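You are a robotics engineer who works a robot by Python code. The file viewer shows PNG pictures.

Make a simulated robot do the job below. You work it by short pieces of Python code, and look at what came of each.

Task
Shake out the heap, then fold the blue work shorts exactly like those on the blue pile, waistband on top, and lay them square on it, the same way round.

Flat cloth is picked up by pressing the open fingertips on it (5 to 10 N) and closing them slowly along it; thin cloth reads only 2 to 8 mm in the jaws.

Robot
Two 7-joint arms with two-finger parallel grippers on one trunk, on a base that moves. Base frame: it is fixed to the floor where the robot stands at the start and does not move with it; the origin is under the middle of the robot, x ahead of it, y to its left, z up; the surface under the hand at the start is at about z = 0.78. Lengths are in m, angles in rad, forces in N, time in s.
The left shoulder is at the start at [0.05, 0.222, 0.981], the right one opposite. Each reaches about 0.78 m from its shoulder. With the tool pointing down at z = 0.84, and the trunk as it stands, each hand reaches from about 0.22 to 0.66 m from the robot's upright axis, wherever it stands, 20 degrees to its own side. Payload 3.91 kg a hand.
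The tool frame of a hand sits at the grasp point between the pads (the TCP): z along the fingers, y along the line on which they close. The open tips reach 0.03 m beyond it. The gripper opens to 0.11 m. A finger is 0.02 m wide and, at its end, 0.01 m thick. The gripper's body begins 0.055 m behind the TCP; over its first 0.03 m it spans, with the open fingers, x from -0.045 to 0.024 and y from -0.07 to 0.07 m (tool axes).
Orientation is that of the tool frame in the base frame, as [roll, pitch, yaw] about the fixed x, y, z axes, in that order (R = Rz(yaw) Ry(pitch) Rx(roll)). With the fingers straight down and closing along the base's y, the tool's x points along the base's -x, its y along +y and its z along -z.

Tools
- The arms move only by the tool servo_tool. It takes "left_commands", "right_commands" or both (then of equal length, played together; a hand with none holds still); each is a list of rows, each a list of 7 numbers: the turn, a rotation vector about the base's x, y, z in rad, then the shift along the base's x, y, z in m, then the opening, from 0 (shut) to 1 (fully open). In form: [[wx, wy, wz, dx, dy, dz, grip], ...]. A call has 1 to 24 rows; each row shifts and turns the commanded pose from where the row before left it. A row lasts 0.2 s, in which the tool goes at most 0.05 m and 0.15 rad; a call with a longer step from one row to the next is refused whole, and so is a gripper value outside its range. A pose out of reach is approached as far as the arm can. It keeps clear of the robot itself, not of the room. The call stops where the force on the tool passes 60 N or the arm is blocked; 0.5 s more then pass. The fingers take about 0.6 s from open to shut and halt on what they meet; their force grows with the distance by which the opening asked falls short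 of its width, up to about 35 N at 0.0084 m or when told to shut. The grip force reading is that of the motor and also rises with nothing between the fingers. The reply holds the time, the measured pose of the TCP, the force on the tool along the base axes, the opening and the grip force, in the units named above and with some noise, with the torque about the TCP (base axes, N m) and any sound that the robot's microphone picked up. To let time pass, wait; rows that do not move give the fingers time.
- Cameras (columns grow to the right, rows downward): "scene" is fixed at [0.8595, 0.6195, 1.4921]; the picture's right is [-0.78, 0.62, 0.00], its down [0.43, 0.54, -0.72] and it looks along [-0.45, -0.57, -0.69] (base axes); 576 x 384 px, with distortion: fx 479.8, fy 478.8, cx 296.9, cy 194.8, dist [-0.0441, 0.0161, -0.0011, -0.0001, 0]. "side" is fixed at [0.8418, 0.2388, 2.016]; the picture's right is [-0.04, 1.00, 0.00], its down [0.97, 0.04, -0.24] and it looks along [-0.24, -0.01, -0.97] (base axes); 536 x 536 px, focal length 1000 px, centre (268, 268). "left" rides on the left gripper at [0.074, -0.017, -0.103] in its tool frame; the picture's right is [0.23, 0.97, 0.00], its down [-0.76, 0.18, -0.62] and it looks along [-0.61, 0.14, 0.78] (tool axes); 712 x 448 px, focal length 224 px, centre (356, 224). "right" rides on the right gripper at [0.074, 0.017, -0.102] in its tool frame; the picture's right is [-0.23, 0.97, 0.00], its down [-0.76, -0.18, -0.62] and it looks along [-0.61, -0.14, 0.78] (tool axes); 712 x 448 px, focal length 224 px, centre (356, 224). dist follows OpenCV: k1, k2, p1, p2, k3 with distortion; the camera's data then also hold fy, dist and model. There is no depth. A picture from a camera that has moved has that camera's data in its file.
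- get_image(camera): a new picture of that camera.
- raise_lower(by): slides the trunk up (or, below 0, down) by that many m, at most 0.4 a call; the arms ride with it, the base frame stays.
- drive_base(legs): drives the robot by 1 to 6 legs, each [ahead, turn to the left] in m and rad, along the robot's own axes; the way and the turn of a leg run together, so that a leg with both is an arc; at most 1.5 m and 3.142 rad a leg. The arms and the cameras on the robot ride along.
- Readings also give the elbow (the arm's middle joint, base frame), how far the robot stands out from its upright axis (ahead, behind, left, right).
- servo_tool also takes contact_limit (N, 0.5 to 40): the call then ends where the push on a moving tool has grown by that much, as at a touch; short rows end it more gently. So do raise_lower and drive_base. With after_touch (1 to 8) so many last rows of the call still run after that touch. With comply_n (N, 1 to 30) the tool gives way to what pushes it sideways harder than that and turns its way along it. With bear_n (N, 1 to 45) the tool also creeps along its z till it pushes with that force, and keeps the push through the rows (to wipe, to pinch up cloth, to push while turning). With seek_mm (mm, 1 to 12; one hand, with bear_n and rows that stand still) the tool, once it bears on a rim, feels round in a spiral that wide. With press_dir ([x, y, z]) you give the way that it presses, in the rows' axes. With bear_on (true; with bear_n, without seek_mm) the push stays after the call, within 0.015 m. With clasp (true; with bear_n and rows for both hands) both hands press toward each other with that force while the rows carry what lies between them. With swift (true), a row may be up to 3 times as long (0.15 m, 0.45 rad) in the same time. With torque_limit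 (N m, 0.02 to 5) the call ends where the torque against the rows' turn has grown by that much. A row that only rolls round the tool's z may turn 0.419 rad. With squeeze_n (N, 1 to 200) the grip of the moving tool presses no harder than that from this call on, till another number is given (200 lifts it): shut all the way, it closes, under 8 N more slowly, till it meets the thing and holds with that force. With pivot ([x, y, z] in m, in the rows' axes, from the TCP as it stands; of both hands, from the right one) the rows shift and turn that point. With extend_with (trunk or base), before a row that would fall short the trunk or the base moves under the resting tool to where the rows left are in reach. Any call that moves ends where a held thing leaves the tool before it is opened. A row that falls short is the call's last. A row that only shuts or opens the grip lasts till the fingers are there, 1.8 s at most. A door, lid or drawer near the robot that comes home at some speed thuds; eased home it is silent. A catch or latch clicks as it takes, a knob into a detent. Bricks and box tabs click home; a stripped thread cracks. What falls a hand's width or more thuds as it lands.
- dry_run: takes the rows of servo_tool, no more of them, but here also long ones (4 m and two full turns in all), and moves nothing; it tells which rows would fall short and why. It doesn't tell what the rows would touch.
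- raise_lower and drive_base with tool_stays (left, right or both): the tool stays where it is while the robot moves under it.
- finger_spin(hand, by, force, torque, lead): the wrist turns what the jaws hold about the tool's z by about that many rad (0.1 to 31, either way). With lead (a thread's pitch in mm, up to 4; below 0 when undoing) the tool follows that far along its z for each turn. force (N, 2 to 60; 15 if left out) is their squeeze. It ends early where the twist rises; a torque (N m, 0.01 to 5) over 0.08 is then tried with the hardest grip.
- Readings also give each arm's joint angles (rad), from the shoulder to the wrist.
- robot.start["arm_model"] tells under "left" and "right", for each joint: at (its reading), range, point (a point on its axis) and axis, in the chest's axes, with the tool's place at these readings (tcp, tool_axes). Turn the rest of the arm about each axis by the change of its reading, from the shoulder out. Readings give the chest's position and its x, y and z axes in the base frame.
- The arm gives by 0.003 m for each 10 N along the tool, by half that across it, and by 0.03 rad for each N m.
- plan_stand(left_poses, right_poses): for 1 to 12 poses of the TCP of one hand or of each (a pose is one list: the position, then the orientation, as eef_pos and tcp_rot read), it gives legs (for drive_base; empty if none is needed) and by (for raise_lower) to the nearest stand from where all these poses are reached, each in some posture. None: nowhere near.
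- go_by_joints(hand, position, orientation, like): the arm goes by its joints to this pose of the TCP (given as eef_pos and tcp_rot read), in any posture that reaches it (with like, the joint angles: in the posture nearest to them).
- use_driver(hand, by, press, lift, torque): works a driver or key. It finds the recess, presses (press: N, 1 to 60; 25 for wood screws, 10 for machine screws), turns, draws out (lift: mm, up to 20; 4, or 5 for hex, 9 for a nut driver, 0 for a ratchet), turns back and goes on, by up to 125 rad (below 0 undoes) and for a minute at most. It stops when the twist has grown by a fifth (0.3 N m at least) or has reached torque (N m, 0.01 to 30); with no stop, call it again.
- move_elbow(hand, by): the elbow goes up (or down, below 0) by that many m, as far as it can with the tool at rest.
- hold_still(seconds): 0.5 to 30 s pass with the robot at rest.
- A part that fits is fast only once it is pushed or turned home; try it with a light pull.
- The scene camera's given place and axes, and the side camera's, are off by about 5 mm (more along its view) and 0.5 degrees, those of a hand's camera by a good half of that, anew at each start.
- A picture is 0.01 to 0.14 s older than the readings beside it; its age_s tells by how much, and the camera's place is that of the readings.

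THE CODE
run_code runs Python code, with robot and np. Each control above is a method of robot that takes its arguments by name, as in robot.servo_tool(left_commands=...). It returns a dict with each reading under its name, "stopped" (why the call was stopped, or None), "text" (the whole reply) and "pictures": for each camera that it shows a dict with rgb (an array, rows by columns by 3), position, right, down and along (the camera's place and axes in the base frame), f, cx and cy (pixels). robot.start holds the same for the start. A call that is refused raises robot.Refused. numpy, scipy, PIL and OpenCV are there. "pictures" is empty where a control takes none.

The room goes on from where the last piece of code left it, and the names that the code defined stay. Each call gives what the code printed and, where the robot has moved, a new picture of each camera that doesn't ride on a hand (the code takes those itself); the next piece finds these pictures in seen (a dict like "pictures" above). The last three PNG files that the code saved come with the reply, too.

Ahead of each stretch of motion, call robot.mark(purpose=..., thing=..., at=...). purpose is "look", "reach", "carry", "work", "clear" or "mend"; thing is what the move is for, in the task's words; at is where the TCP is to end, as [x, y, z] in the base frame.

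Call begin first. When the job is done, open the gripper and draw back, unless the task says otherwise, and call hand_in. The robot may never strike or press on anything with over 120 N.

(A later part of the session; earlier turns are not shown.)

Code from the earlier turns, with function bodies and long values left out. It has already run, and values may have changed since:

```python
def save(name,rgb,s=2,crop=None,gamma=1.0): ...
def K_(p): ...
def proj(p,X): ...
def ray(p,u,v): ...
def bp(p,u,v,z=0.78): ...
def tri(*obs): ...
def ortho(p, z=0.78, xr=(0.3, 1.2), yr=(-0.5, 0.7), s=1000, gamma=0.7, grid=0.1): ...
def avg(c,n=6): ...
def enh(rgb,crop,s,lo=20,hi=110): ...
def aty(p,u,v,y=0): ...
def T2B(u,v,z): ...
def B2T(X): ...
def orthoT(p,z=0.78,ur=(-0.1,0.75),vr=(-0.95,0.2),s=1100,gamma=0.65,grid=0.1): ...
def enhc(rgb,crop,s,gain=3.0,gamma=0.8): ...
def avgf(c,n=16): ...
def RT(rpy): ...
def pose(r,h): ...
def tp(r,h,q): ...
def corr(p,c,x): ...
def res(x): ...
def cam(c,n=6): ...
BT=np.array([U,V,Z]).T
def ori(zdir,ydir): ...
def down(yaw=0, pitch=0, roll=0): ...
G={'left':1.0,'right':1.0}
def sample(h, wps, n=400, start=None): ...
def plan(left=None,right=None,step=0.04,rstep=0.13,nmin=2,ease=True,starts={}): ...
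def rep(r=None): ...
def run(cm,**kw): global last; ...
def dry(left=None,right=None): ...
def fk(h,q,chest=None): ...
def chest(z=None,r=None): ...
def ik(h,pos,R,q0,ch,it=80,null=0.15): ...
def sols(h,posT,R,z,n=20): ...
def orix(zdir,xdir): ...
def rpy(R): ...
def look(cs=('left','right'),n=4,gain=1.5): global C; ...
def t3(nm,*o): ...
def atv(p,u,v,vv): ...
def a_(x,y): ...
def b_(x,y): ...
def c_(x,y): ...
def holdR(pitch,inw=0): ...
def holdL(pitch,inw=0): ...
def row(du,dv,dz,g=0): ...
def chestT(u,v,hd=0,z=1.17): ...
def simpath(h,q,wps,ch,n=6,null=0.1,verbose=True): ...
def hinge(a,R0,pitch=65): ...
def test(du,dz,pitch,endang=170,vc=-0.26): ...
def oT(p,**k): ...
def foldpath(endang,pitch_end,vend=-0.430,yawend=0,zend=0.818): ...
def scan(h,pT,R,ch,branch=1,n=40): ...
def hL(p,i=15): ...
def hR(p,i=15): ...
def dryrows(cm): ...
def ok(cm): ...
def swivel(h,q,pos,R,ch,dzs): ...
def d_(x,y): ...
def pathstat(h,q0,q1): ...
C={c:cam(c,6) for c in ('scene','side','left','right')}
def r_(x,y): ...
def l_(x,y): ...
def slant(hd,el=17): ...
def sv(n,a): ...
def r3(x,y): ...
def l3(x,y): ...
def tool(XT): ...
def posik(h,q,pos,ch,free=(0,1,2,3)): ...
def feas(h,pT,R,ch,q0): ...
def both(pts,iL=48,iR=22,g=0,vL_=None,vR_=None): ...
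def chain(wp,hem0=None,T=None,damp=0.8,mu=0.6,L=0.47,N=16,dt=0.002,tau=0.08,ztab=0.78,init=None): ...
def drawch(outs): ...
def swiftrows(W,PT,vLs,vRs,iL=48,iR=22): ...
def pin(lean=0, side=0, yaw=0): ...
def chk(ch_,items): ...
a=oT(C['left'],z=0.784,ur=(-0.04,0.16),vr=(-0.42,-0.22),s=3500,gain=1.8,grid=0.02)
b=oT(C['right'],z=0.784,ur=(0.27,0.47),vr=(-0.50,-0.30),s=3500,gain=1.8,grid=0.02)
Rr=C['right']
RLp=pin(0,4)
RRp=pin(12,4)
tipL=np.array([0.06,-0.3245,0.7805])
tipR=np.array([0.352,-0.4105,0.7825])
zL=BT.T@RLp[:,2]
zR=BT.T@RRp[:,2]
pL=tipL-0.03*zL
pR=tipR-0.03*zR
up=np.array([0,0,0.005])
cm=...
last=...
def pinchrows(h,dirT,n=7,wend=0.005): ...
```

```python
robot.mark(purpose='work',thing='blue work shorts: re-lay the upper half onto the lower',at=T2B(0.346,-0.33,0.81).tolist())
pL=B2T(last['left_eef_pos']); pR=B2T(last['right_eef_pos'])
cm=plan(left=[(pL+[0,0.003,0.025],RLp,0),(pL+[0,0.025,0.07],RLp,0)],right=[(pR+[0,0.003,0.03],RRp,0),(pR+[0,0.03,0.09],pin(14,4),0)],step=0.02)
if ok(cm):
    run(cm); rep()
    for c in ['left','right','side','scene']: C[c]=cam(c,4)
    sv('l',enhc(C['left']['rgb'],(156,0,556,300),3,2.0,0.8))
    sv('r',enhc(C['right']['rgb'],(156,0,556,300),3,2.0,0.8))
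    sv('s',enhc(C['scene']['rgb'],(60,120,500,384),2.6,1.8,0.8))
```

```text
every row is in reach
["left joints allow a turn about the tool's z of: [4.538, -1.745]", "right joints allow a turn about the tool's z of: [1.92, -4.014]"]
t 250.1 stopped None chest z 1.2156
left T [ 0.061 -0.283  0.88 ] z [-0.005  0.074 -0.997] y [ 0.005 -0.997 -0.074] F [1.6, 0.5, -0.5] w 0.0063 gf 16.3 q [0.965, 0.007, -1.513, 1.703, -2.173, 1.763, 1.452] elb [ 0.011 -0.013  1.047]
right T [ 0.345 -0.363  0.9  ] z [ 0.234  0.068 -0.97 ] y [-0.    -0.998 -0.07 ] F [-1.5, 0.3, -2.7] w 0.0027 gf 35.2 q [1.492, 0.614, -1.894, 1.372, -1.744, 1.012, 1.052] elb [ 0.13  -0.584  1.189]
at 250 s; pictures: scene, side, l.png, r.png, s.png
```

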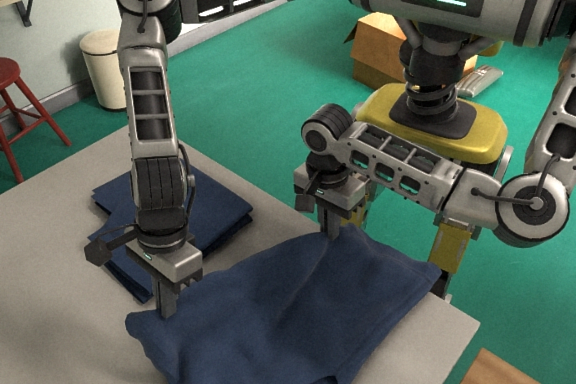

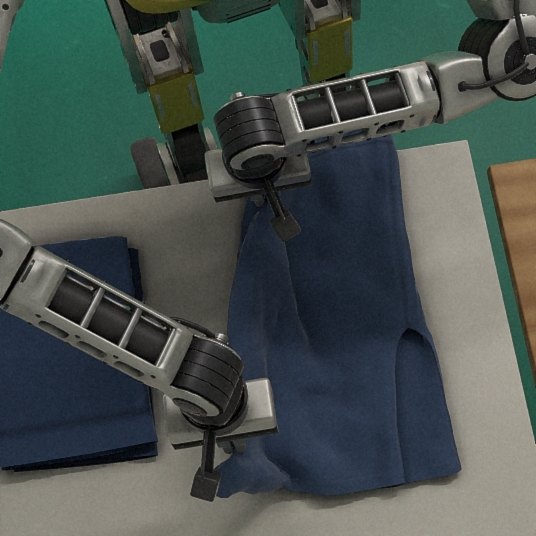

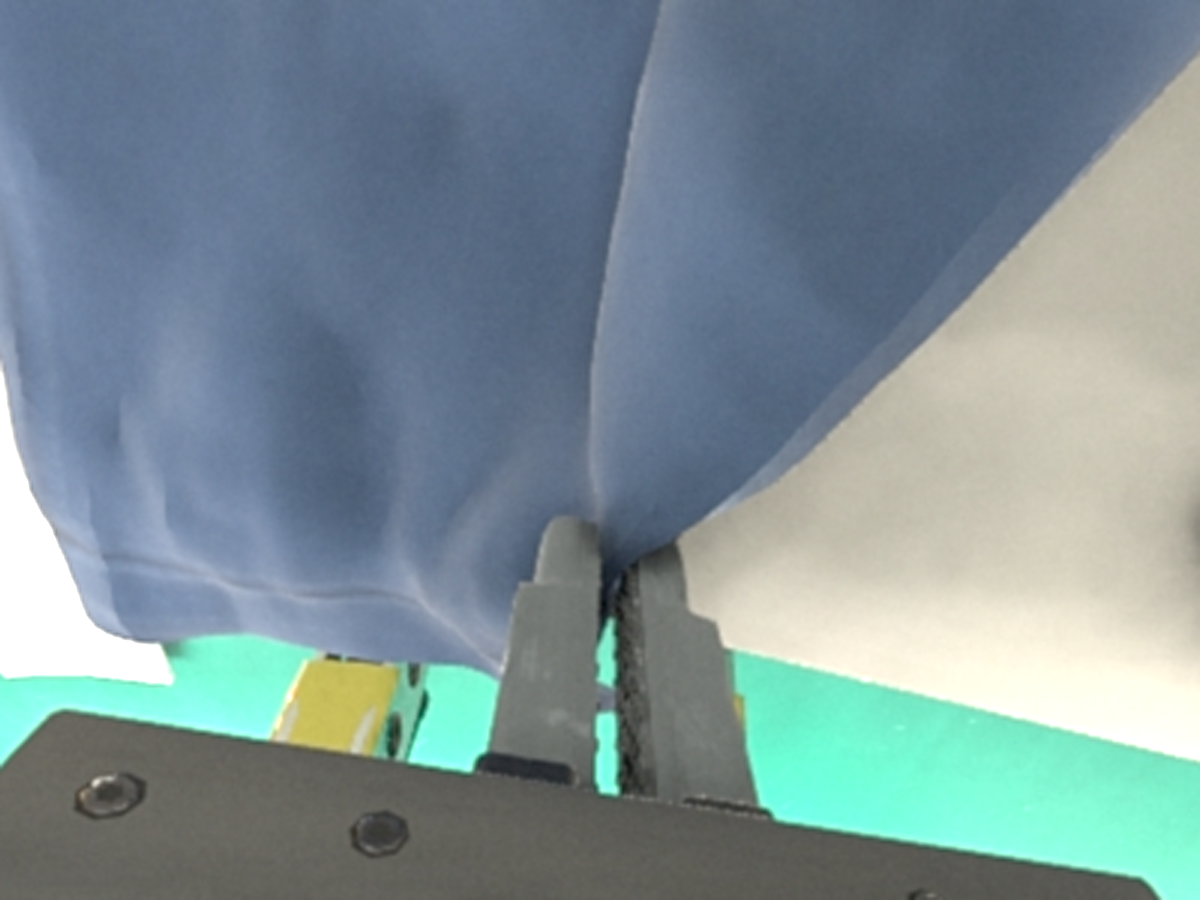

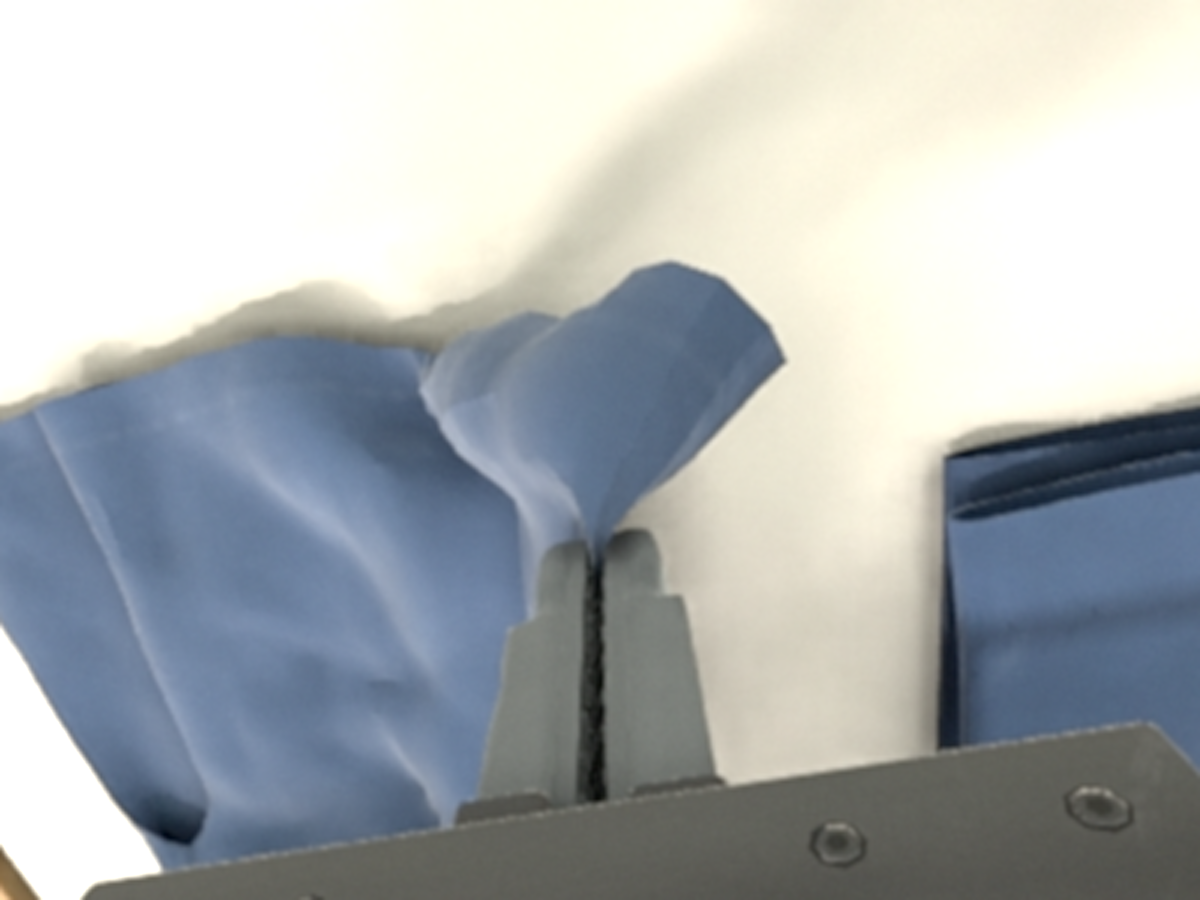

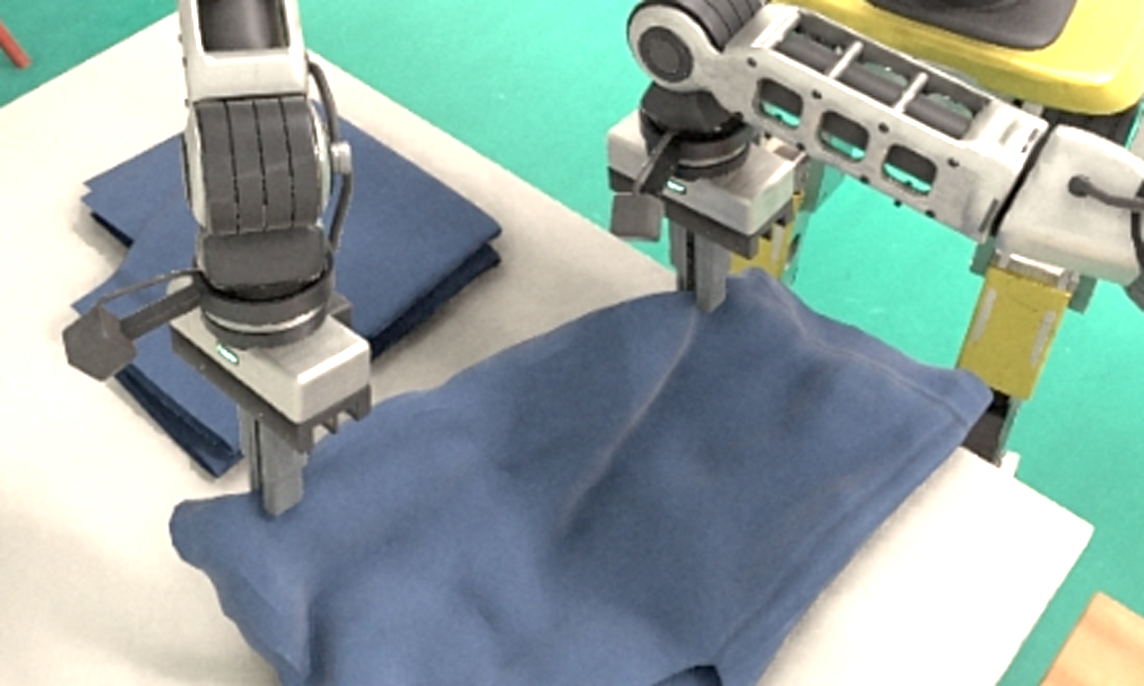

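```python
cm=plan(left=[((0.068,-0.21,0.945),pin(0,3),0),((0.076,-0.11,0.985),pin(0,0),0)],
        right=[((0.353,-0.26,0.985),pin(20,10),0),((0.362,-0.11,1.038),pin(28,18),0)],step=0.03)
if ok(cm):
    run(cm); rep()
    for c in ['left','right','side','scene']: C[c]=cam(c,4)
    sv('top',oT(C['side'],z=0.782,ur=(-0.08,0.52),vr=(-0.55,0.05),s=1600,gain=2.2))
    sv('r',enhc(C['right']['rgb'],(0,0,712,448),1.6,2.0,0.8))
    sv('l',enhc(C['left']['rgb'],(0,0,712,448),1.6,2.0,0.8))
```

```text
every row is in reach
["left joints allow a turn about the tool's z of: [4.189, -1.745]", "right joints allow a turn about the tool's z of: [2.094, -4.363]"]
t 253.3 stopped None chest z 1.2159
left T [ 0.075 -0.11   0.985] z [-0.003 -0.002 -1.   ] y [ 0.002 -1.     0.002] F [-0.9, 0.7, -1.5] w 0.0045 gf 10.1 q [1.271, 0.625, -1.4, 2.126, -1.777, 1.691, 1.276] elb [-0.026  0.158  1.144]
right T [ 0.362 -0.11   1.038] z [ 0.472  0.275 -0.838] y [ 0.004 -0.951 -0.31 ] F [-2.4, -1.1, -1.7] w 0.0027 gf 35.2 q [1.634, 0.054, -1.761, 1.049, -1.822, 1.0, 1.393] elb [ 0.144 -0.419  1.231]
at 254 s; pictures: scene, side, top.png, r.png, l.png
```

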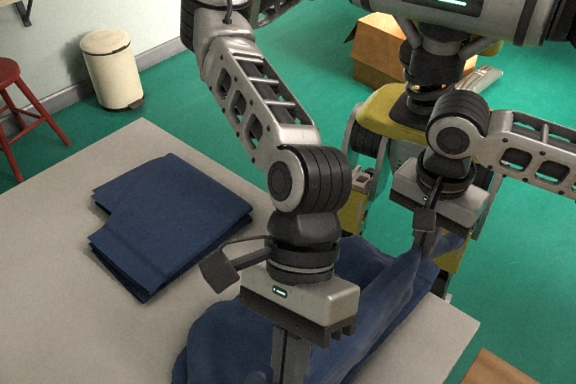

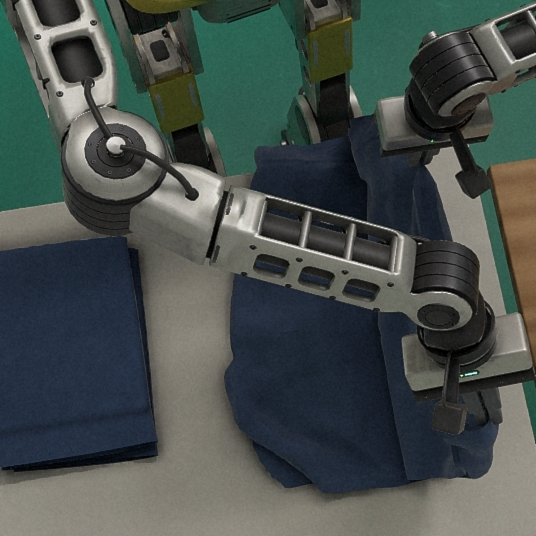

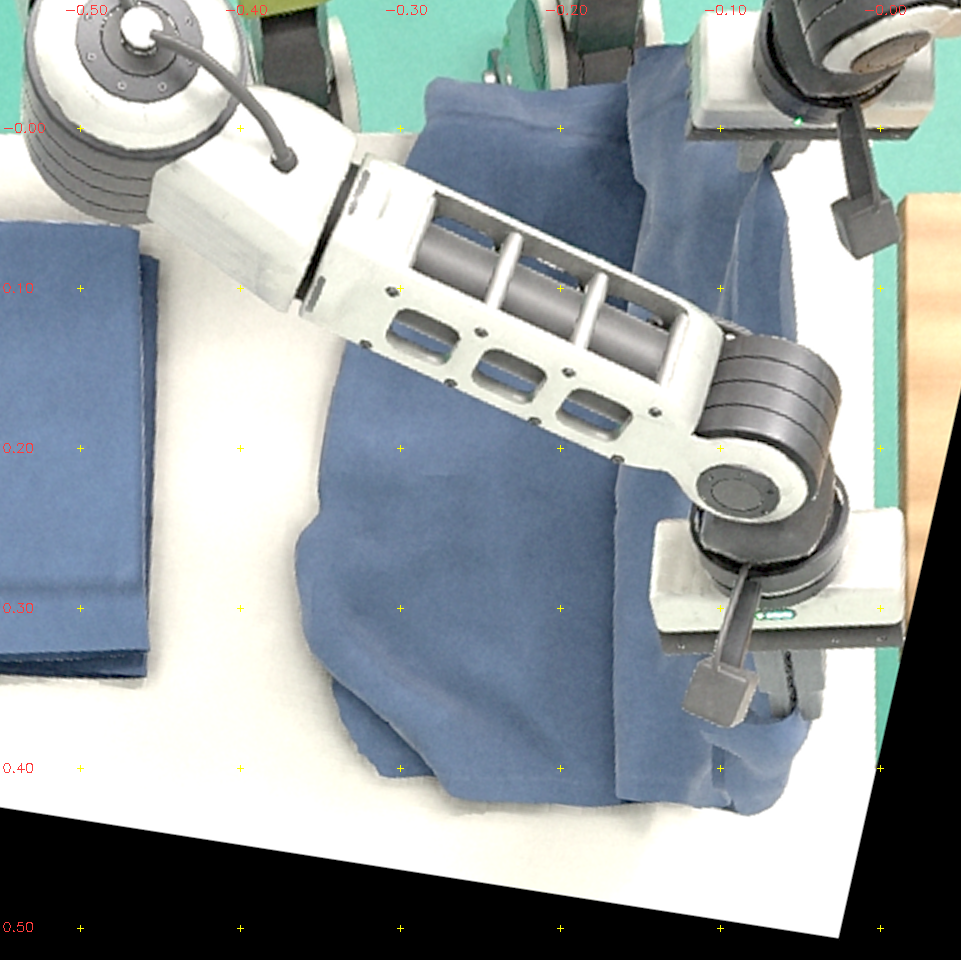

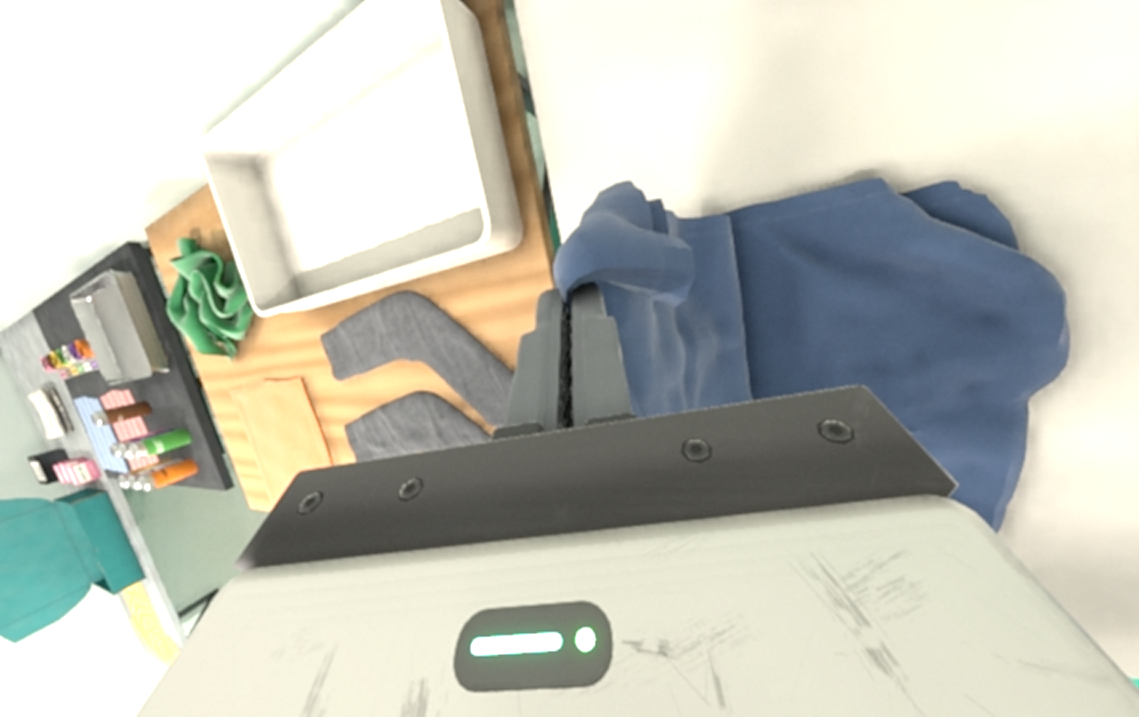

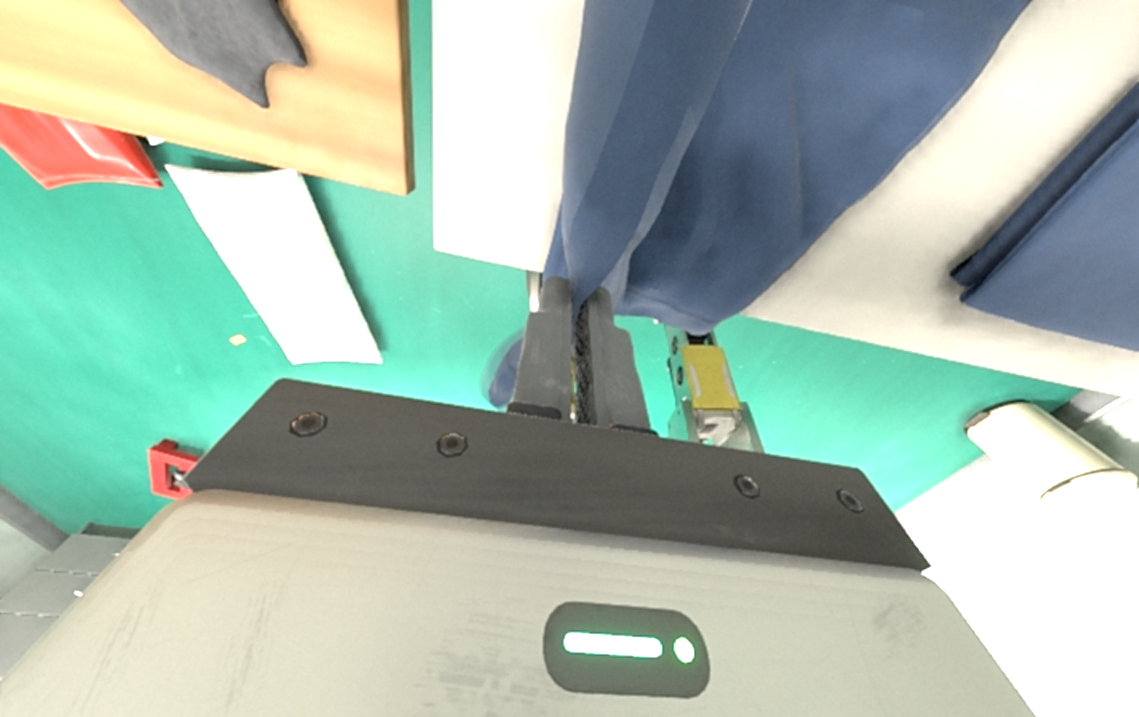

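```python
for c in ['left','right','side','scene']: C[c]=cam(c,12)
sv('a',enhc(C['side']['rgb'],(200,330,520,520),4,3.0,0.8))
sv('b',enhc(C['right']['rgb'],(330,80,700,260),3.6,2.6,0.8))
sv('c',enhc(C['scene']['rgb'],(150,220,480,384),4,2.5,0.8))
```

```text
at 254 s; pictures: a.png, b.png, c.png
```

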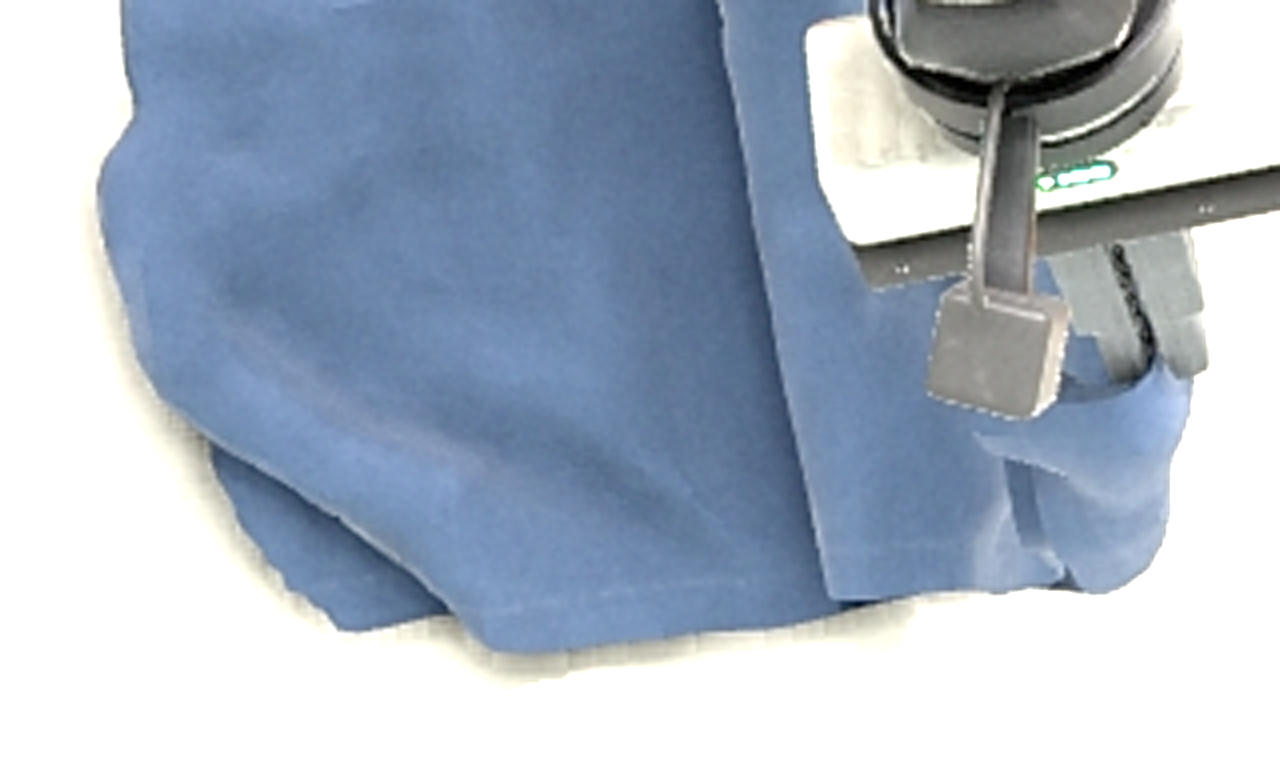

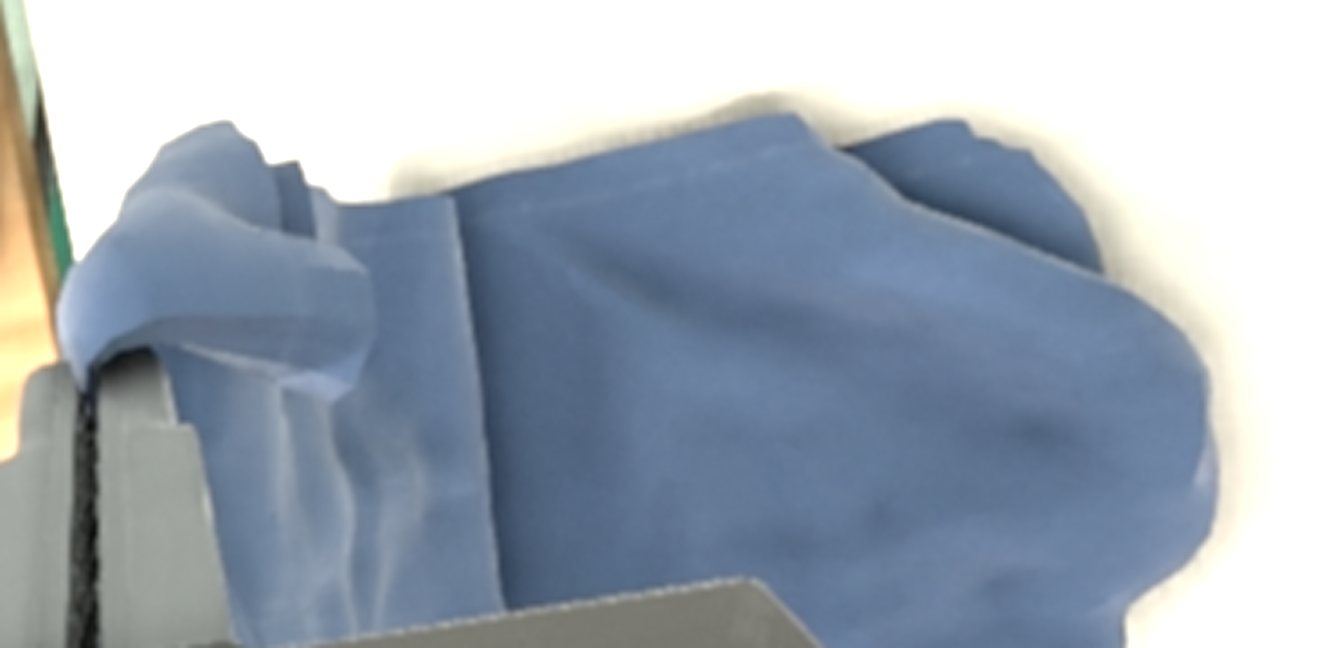

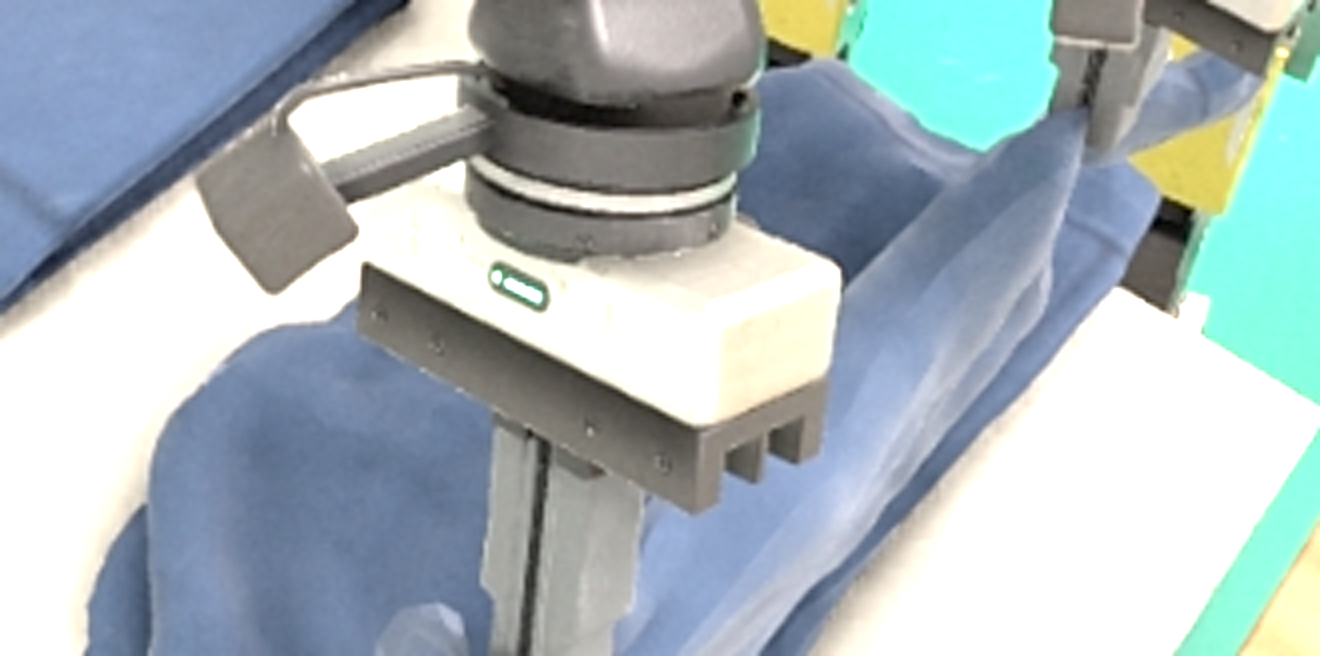

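```python
def arc(hv,r,u,ang,tipoff=0.03):
    a=np.radians(ang); return np.array([u,hv-r*np.cos(a),0.785+r*np.sin(a)+tipoff])
WL=[((0.072,-0.092,0.99),pin(0,0),0)]; WR=[((0.358,-0.08,1.045),pin(28,20),0)]
for ang,f,ln,sd in((65,0.93,24,13),(40,0.94,18,8),(20,0.96,14,5),(9,0.985,12,4)):
    WL.append((arc(-0.10,0.191*f,0.069,ang),pin(0,sd/2),0))
    WR.append((arc(-0.092,0.247*f,0.356,ang),pin(ln,sd),0))
print([w[0].round(3) for w in WL[1:]],[w[0].round(3) for w in WR[1:]])
cm=plan(left=WL,right=WR,step=0.028)
if ok(cm):
    run(cm); rep()
    for c in ['left','right','side','scene']: C[c]=cam(c,4)
    sv('top',oT(C['side'],z=0.785,ur=(-0.08,0.52),vr=(-0.55,0.05),s=1600,gain=2.2))
    sv('r',enhc(C['right']['rgb'],(56,0,656,300),2,2.0,0.8))
    sv('l',enhc(C['left']['rgb'],(56,0,656,300),2,2.0,0.8))
```

```text
[array([ 0.069, -0.175,  0.976]), array([ 0.069, -0.238,  0.93 ]), array([ 0.069, -0.272,  0.878]), array([ 0.069, -0.286,  0.844])] [array([ 0.356, -0.189,  1.023]), array([ 0.356, -0.27 ,  0.964]), array([ 0.356, -0.315,  0.896]), array([ 0.356, -0.332,  0.853])]
every row is in reach
["left joints allow a turn about the tool's z of: [4.538, -2.094]", "right joints allow a turn about the tool's z of: [2.094, -4.014]"]
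t 257.9 stopped None chest z 1.2152
left T [ 0.069 -0.286  0.845] z [ 0.002  0.037 -0.999] y [ 0.003 -0.999 -0.037] F [0.1, 1.5, -0.4] w 0.0045 gf 10.3 q [1.103, 0.007, -1.731, 1.63, -2.056, 1.487, 1.499] elb [ 0.029 -0.01   1.078]
right T [ 0.357 -0.332  0.854] z [ 0.21   0.068 -0.975] y [-0.003 -0.998 -0.07 ] F [-0.9, 1.5, 0.1] w 0.0024 gf 35.0 q [1.388, 0.454, -1.888, 1.14, -1.709, 0.96, 0.99] elb [ 0.139 -0.539  1.159]
at 258 s; pictures: scene, side, top.png, r.png, l.png
```

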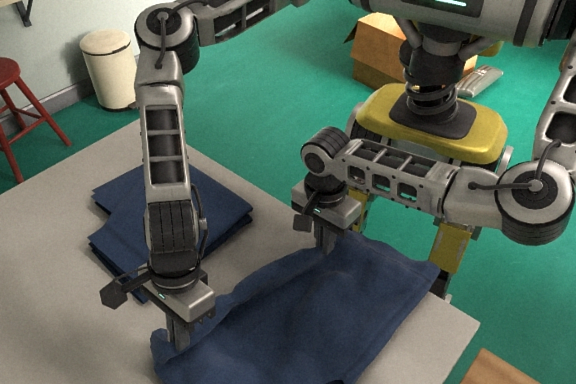

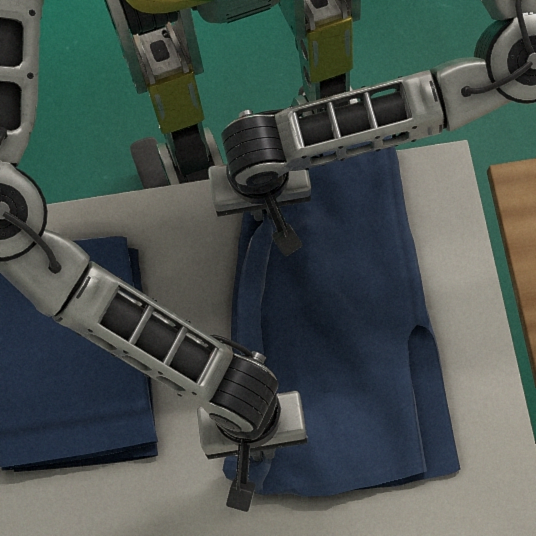

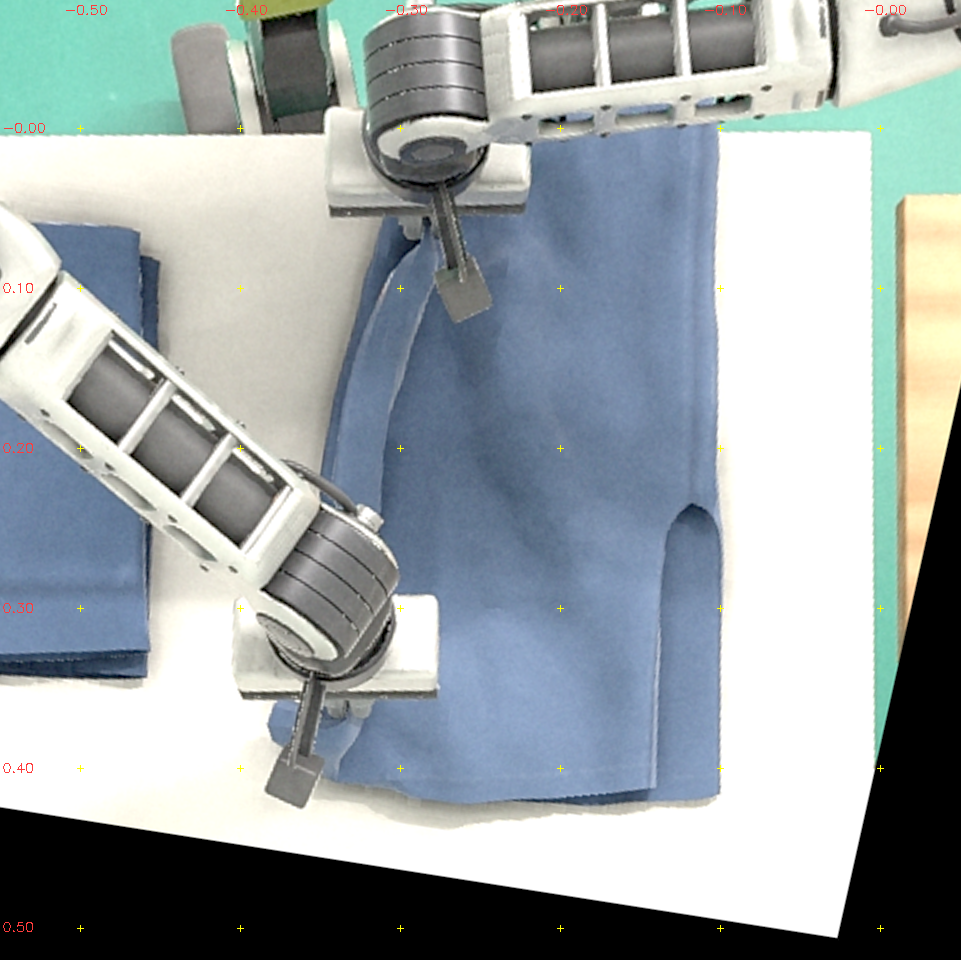

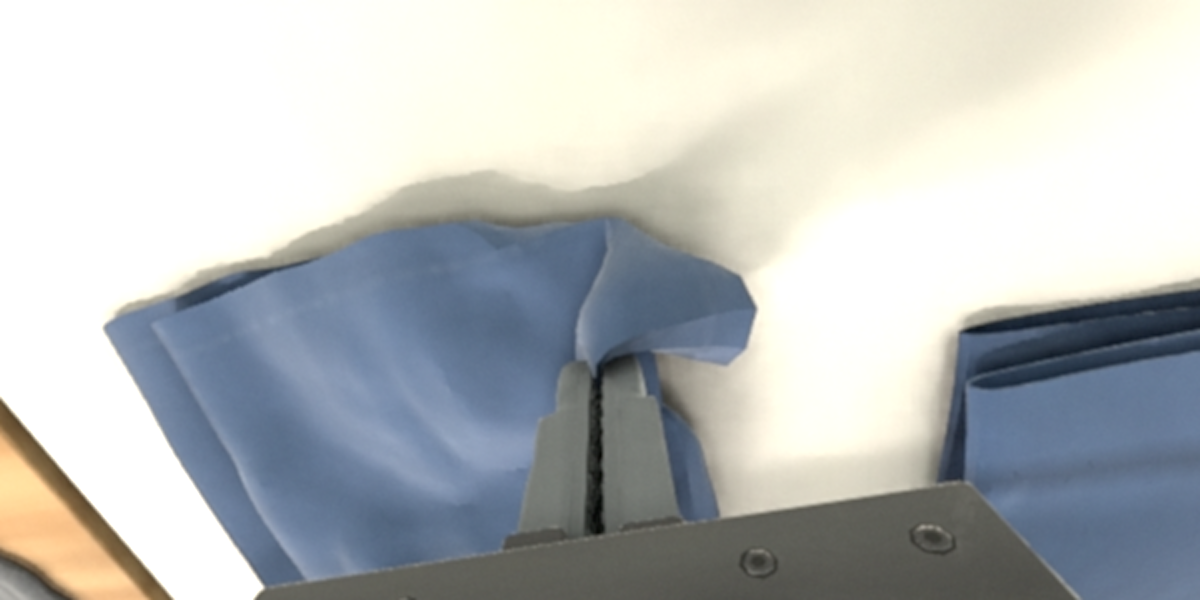

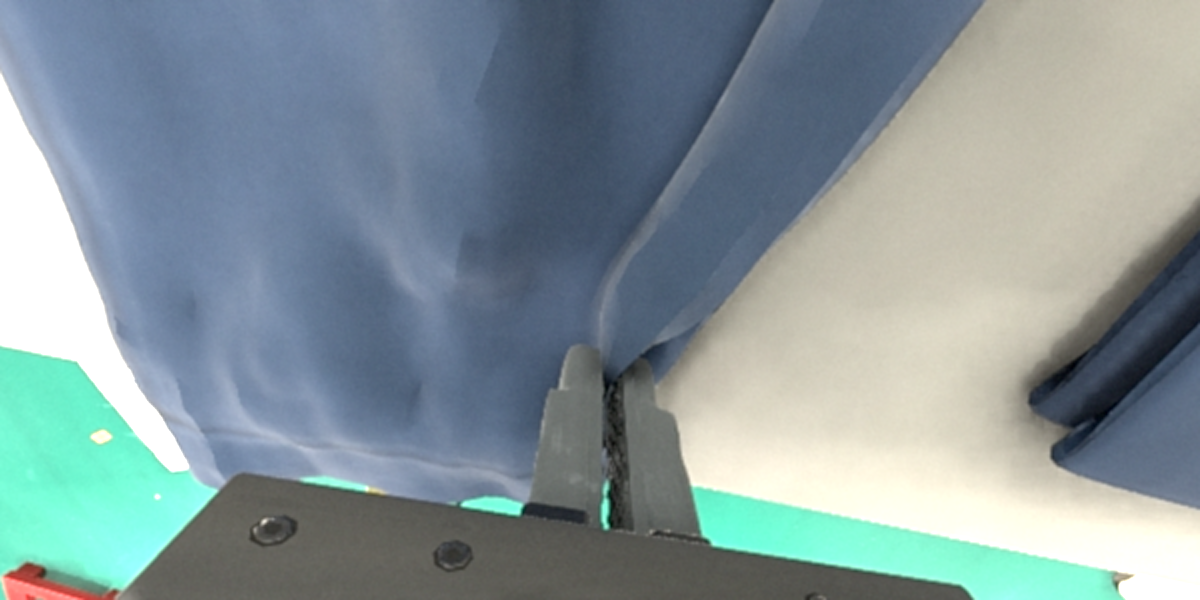

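```python
def tipw(u,v,h,R,g=0): return (np.array([u,v,0.785+h])-0.03*(BT.T@R[:,2]),R,g)
WL=[tipw(0.069,-0.21,0.115,pin(0,2)),tipw(0.071,-0.12,0.17,pin(0,0)),tipw(0.072,-0.088,0.18,pin(0,0))]
WR=[tipw(0.365,-0.23,0.15,pin(20,10)),tipw(0.37,-0.11,0.225,pin(27,18)),tipw(0.372,-0.068,0.236,pin(29,21))]
cm1=plan(left=WL,right=WR,step=0.035)
if ok(cm1):
    run(cm1); rep()
    for c in ['left','right','side','scene']: C[c]=cam(c,4)
    sv('top',oT(C['side'],z=0.785,ur=(-0.08,0.52),vr=(-0.45,0.1),s=1600,gain=2.2))
    sv('r',enhc(C['right']['rgb'],(56,0,656,300),2,2.0,0.8))
    sv('s',enhc(C['scene']['rgb'],(200,180,520,384),3.5,2.2,0.8))
```

```text
every row is in reach
["left joints allow a turn about the tool's z of: [4.189, -1.745]", "right joints allow a turn about the tool's z of: [1.571, -4.363]"]
t 260.6 stopped None chest z 1.2163
left T [ 0.072 -0.088  0.995] z [ 0.002  0.004 -1.   ] y [-0.005 -1.    -0.004] F [0.8, 0.9, -2.7] w 0.0045 gf 10.3 q [1.351, 0.71, -1.449, 2.164, -1.724, 1.648, 1.237] elb [-0.04   0.177  1.167]
right T [ 0.357 -0.076  1.045] z [ 0.482  0.315 -0.818] y [ 0.005 -0.934 -0.357] F [-3.1, -1.7, -2.1] w 0.0024 gf 35.2 q [1.621, -0.031, -1.735, 0.965, -1.84, 0.976, 1.415] elb [ 0.138 -0.394  1.228]
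at 262 s; pictures: scene, side, top.png, r.png, s.png
```

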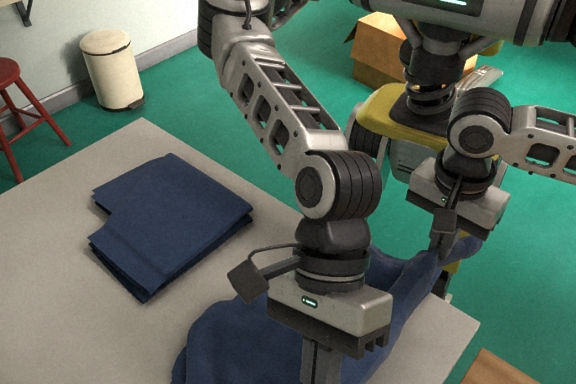

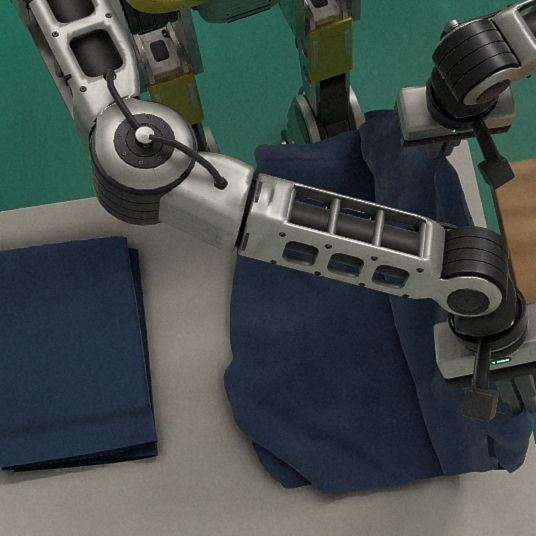

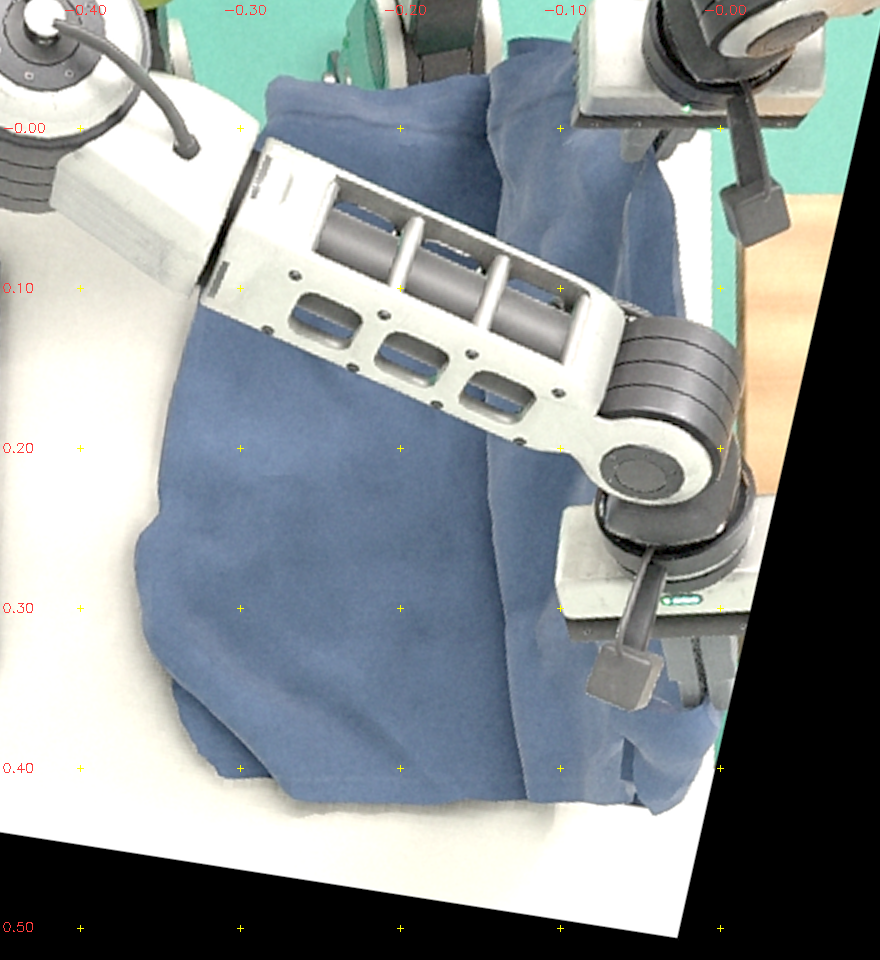

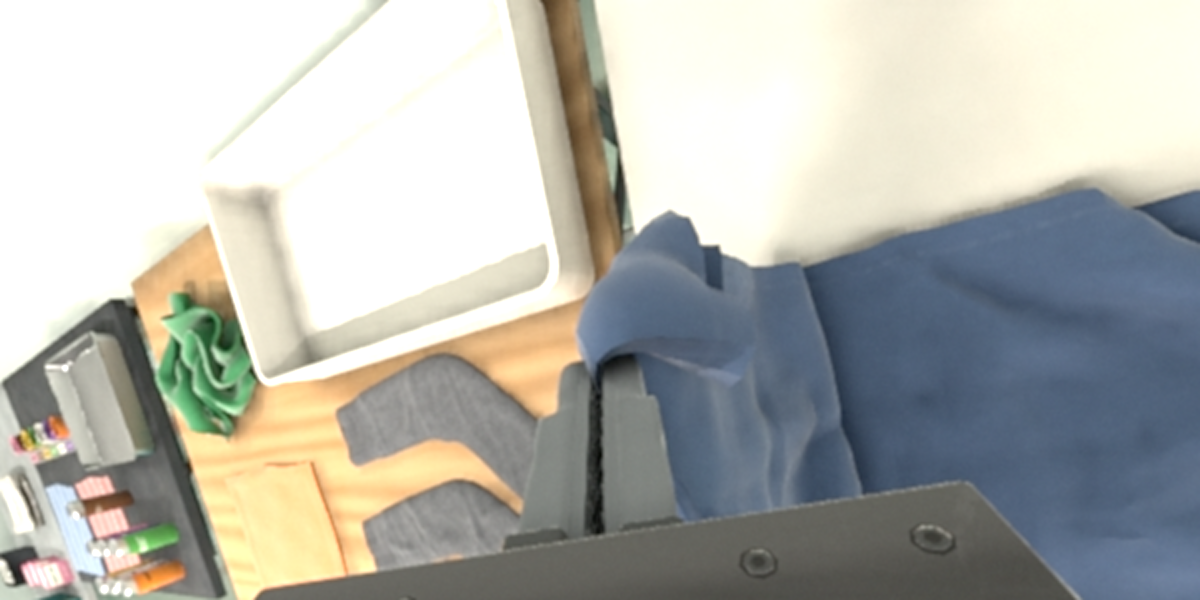

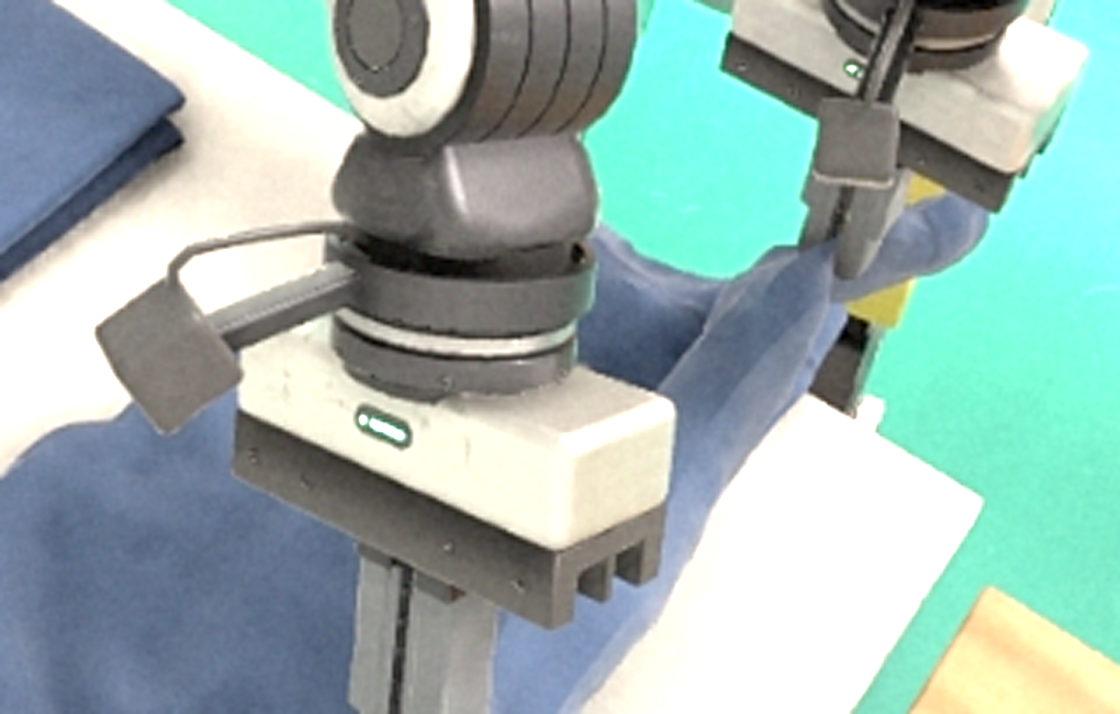

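```python
for c in ['right','side','scene']: C[c]=cam(c,10)
sv('a',enhc(C['side']['rgb'],(400,400,536,500),8,3.0,0.8))
sv('b',enhc(C['right']['rgb'],(340,90,500,250),6,2.6,0.8))
t3('corner',(C['right'],56+802/2,264/2),(C['side'],444,475))
```

```text
corner [ 0.422 -0.122  0.809] [0.0026, 0.0026]
at 262 s; pictures: a.png, b.png
```

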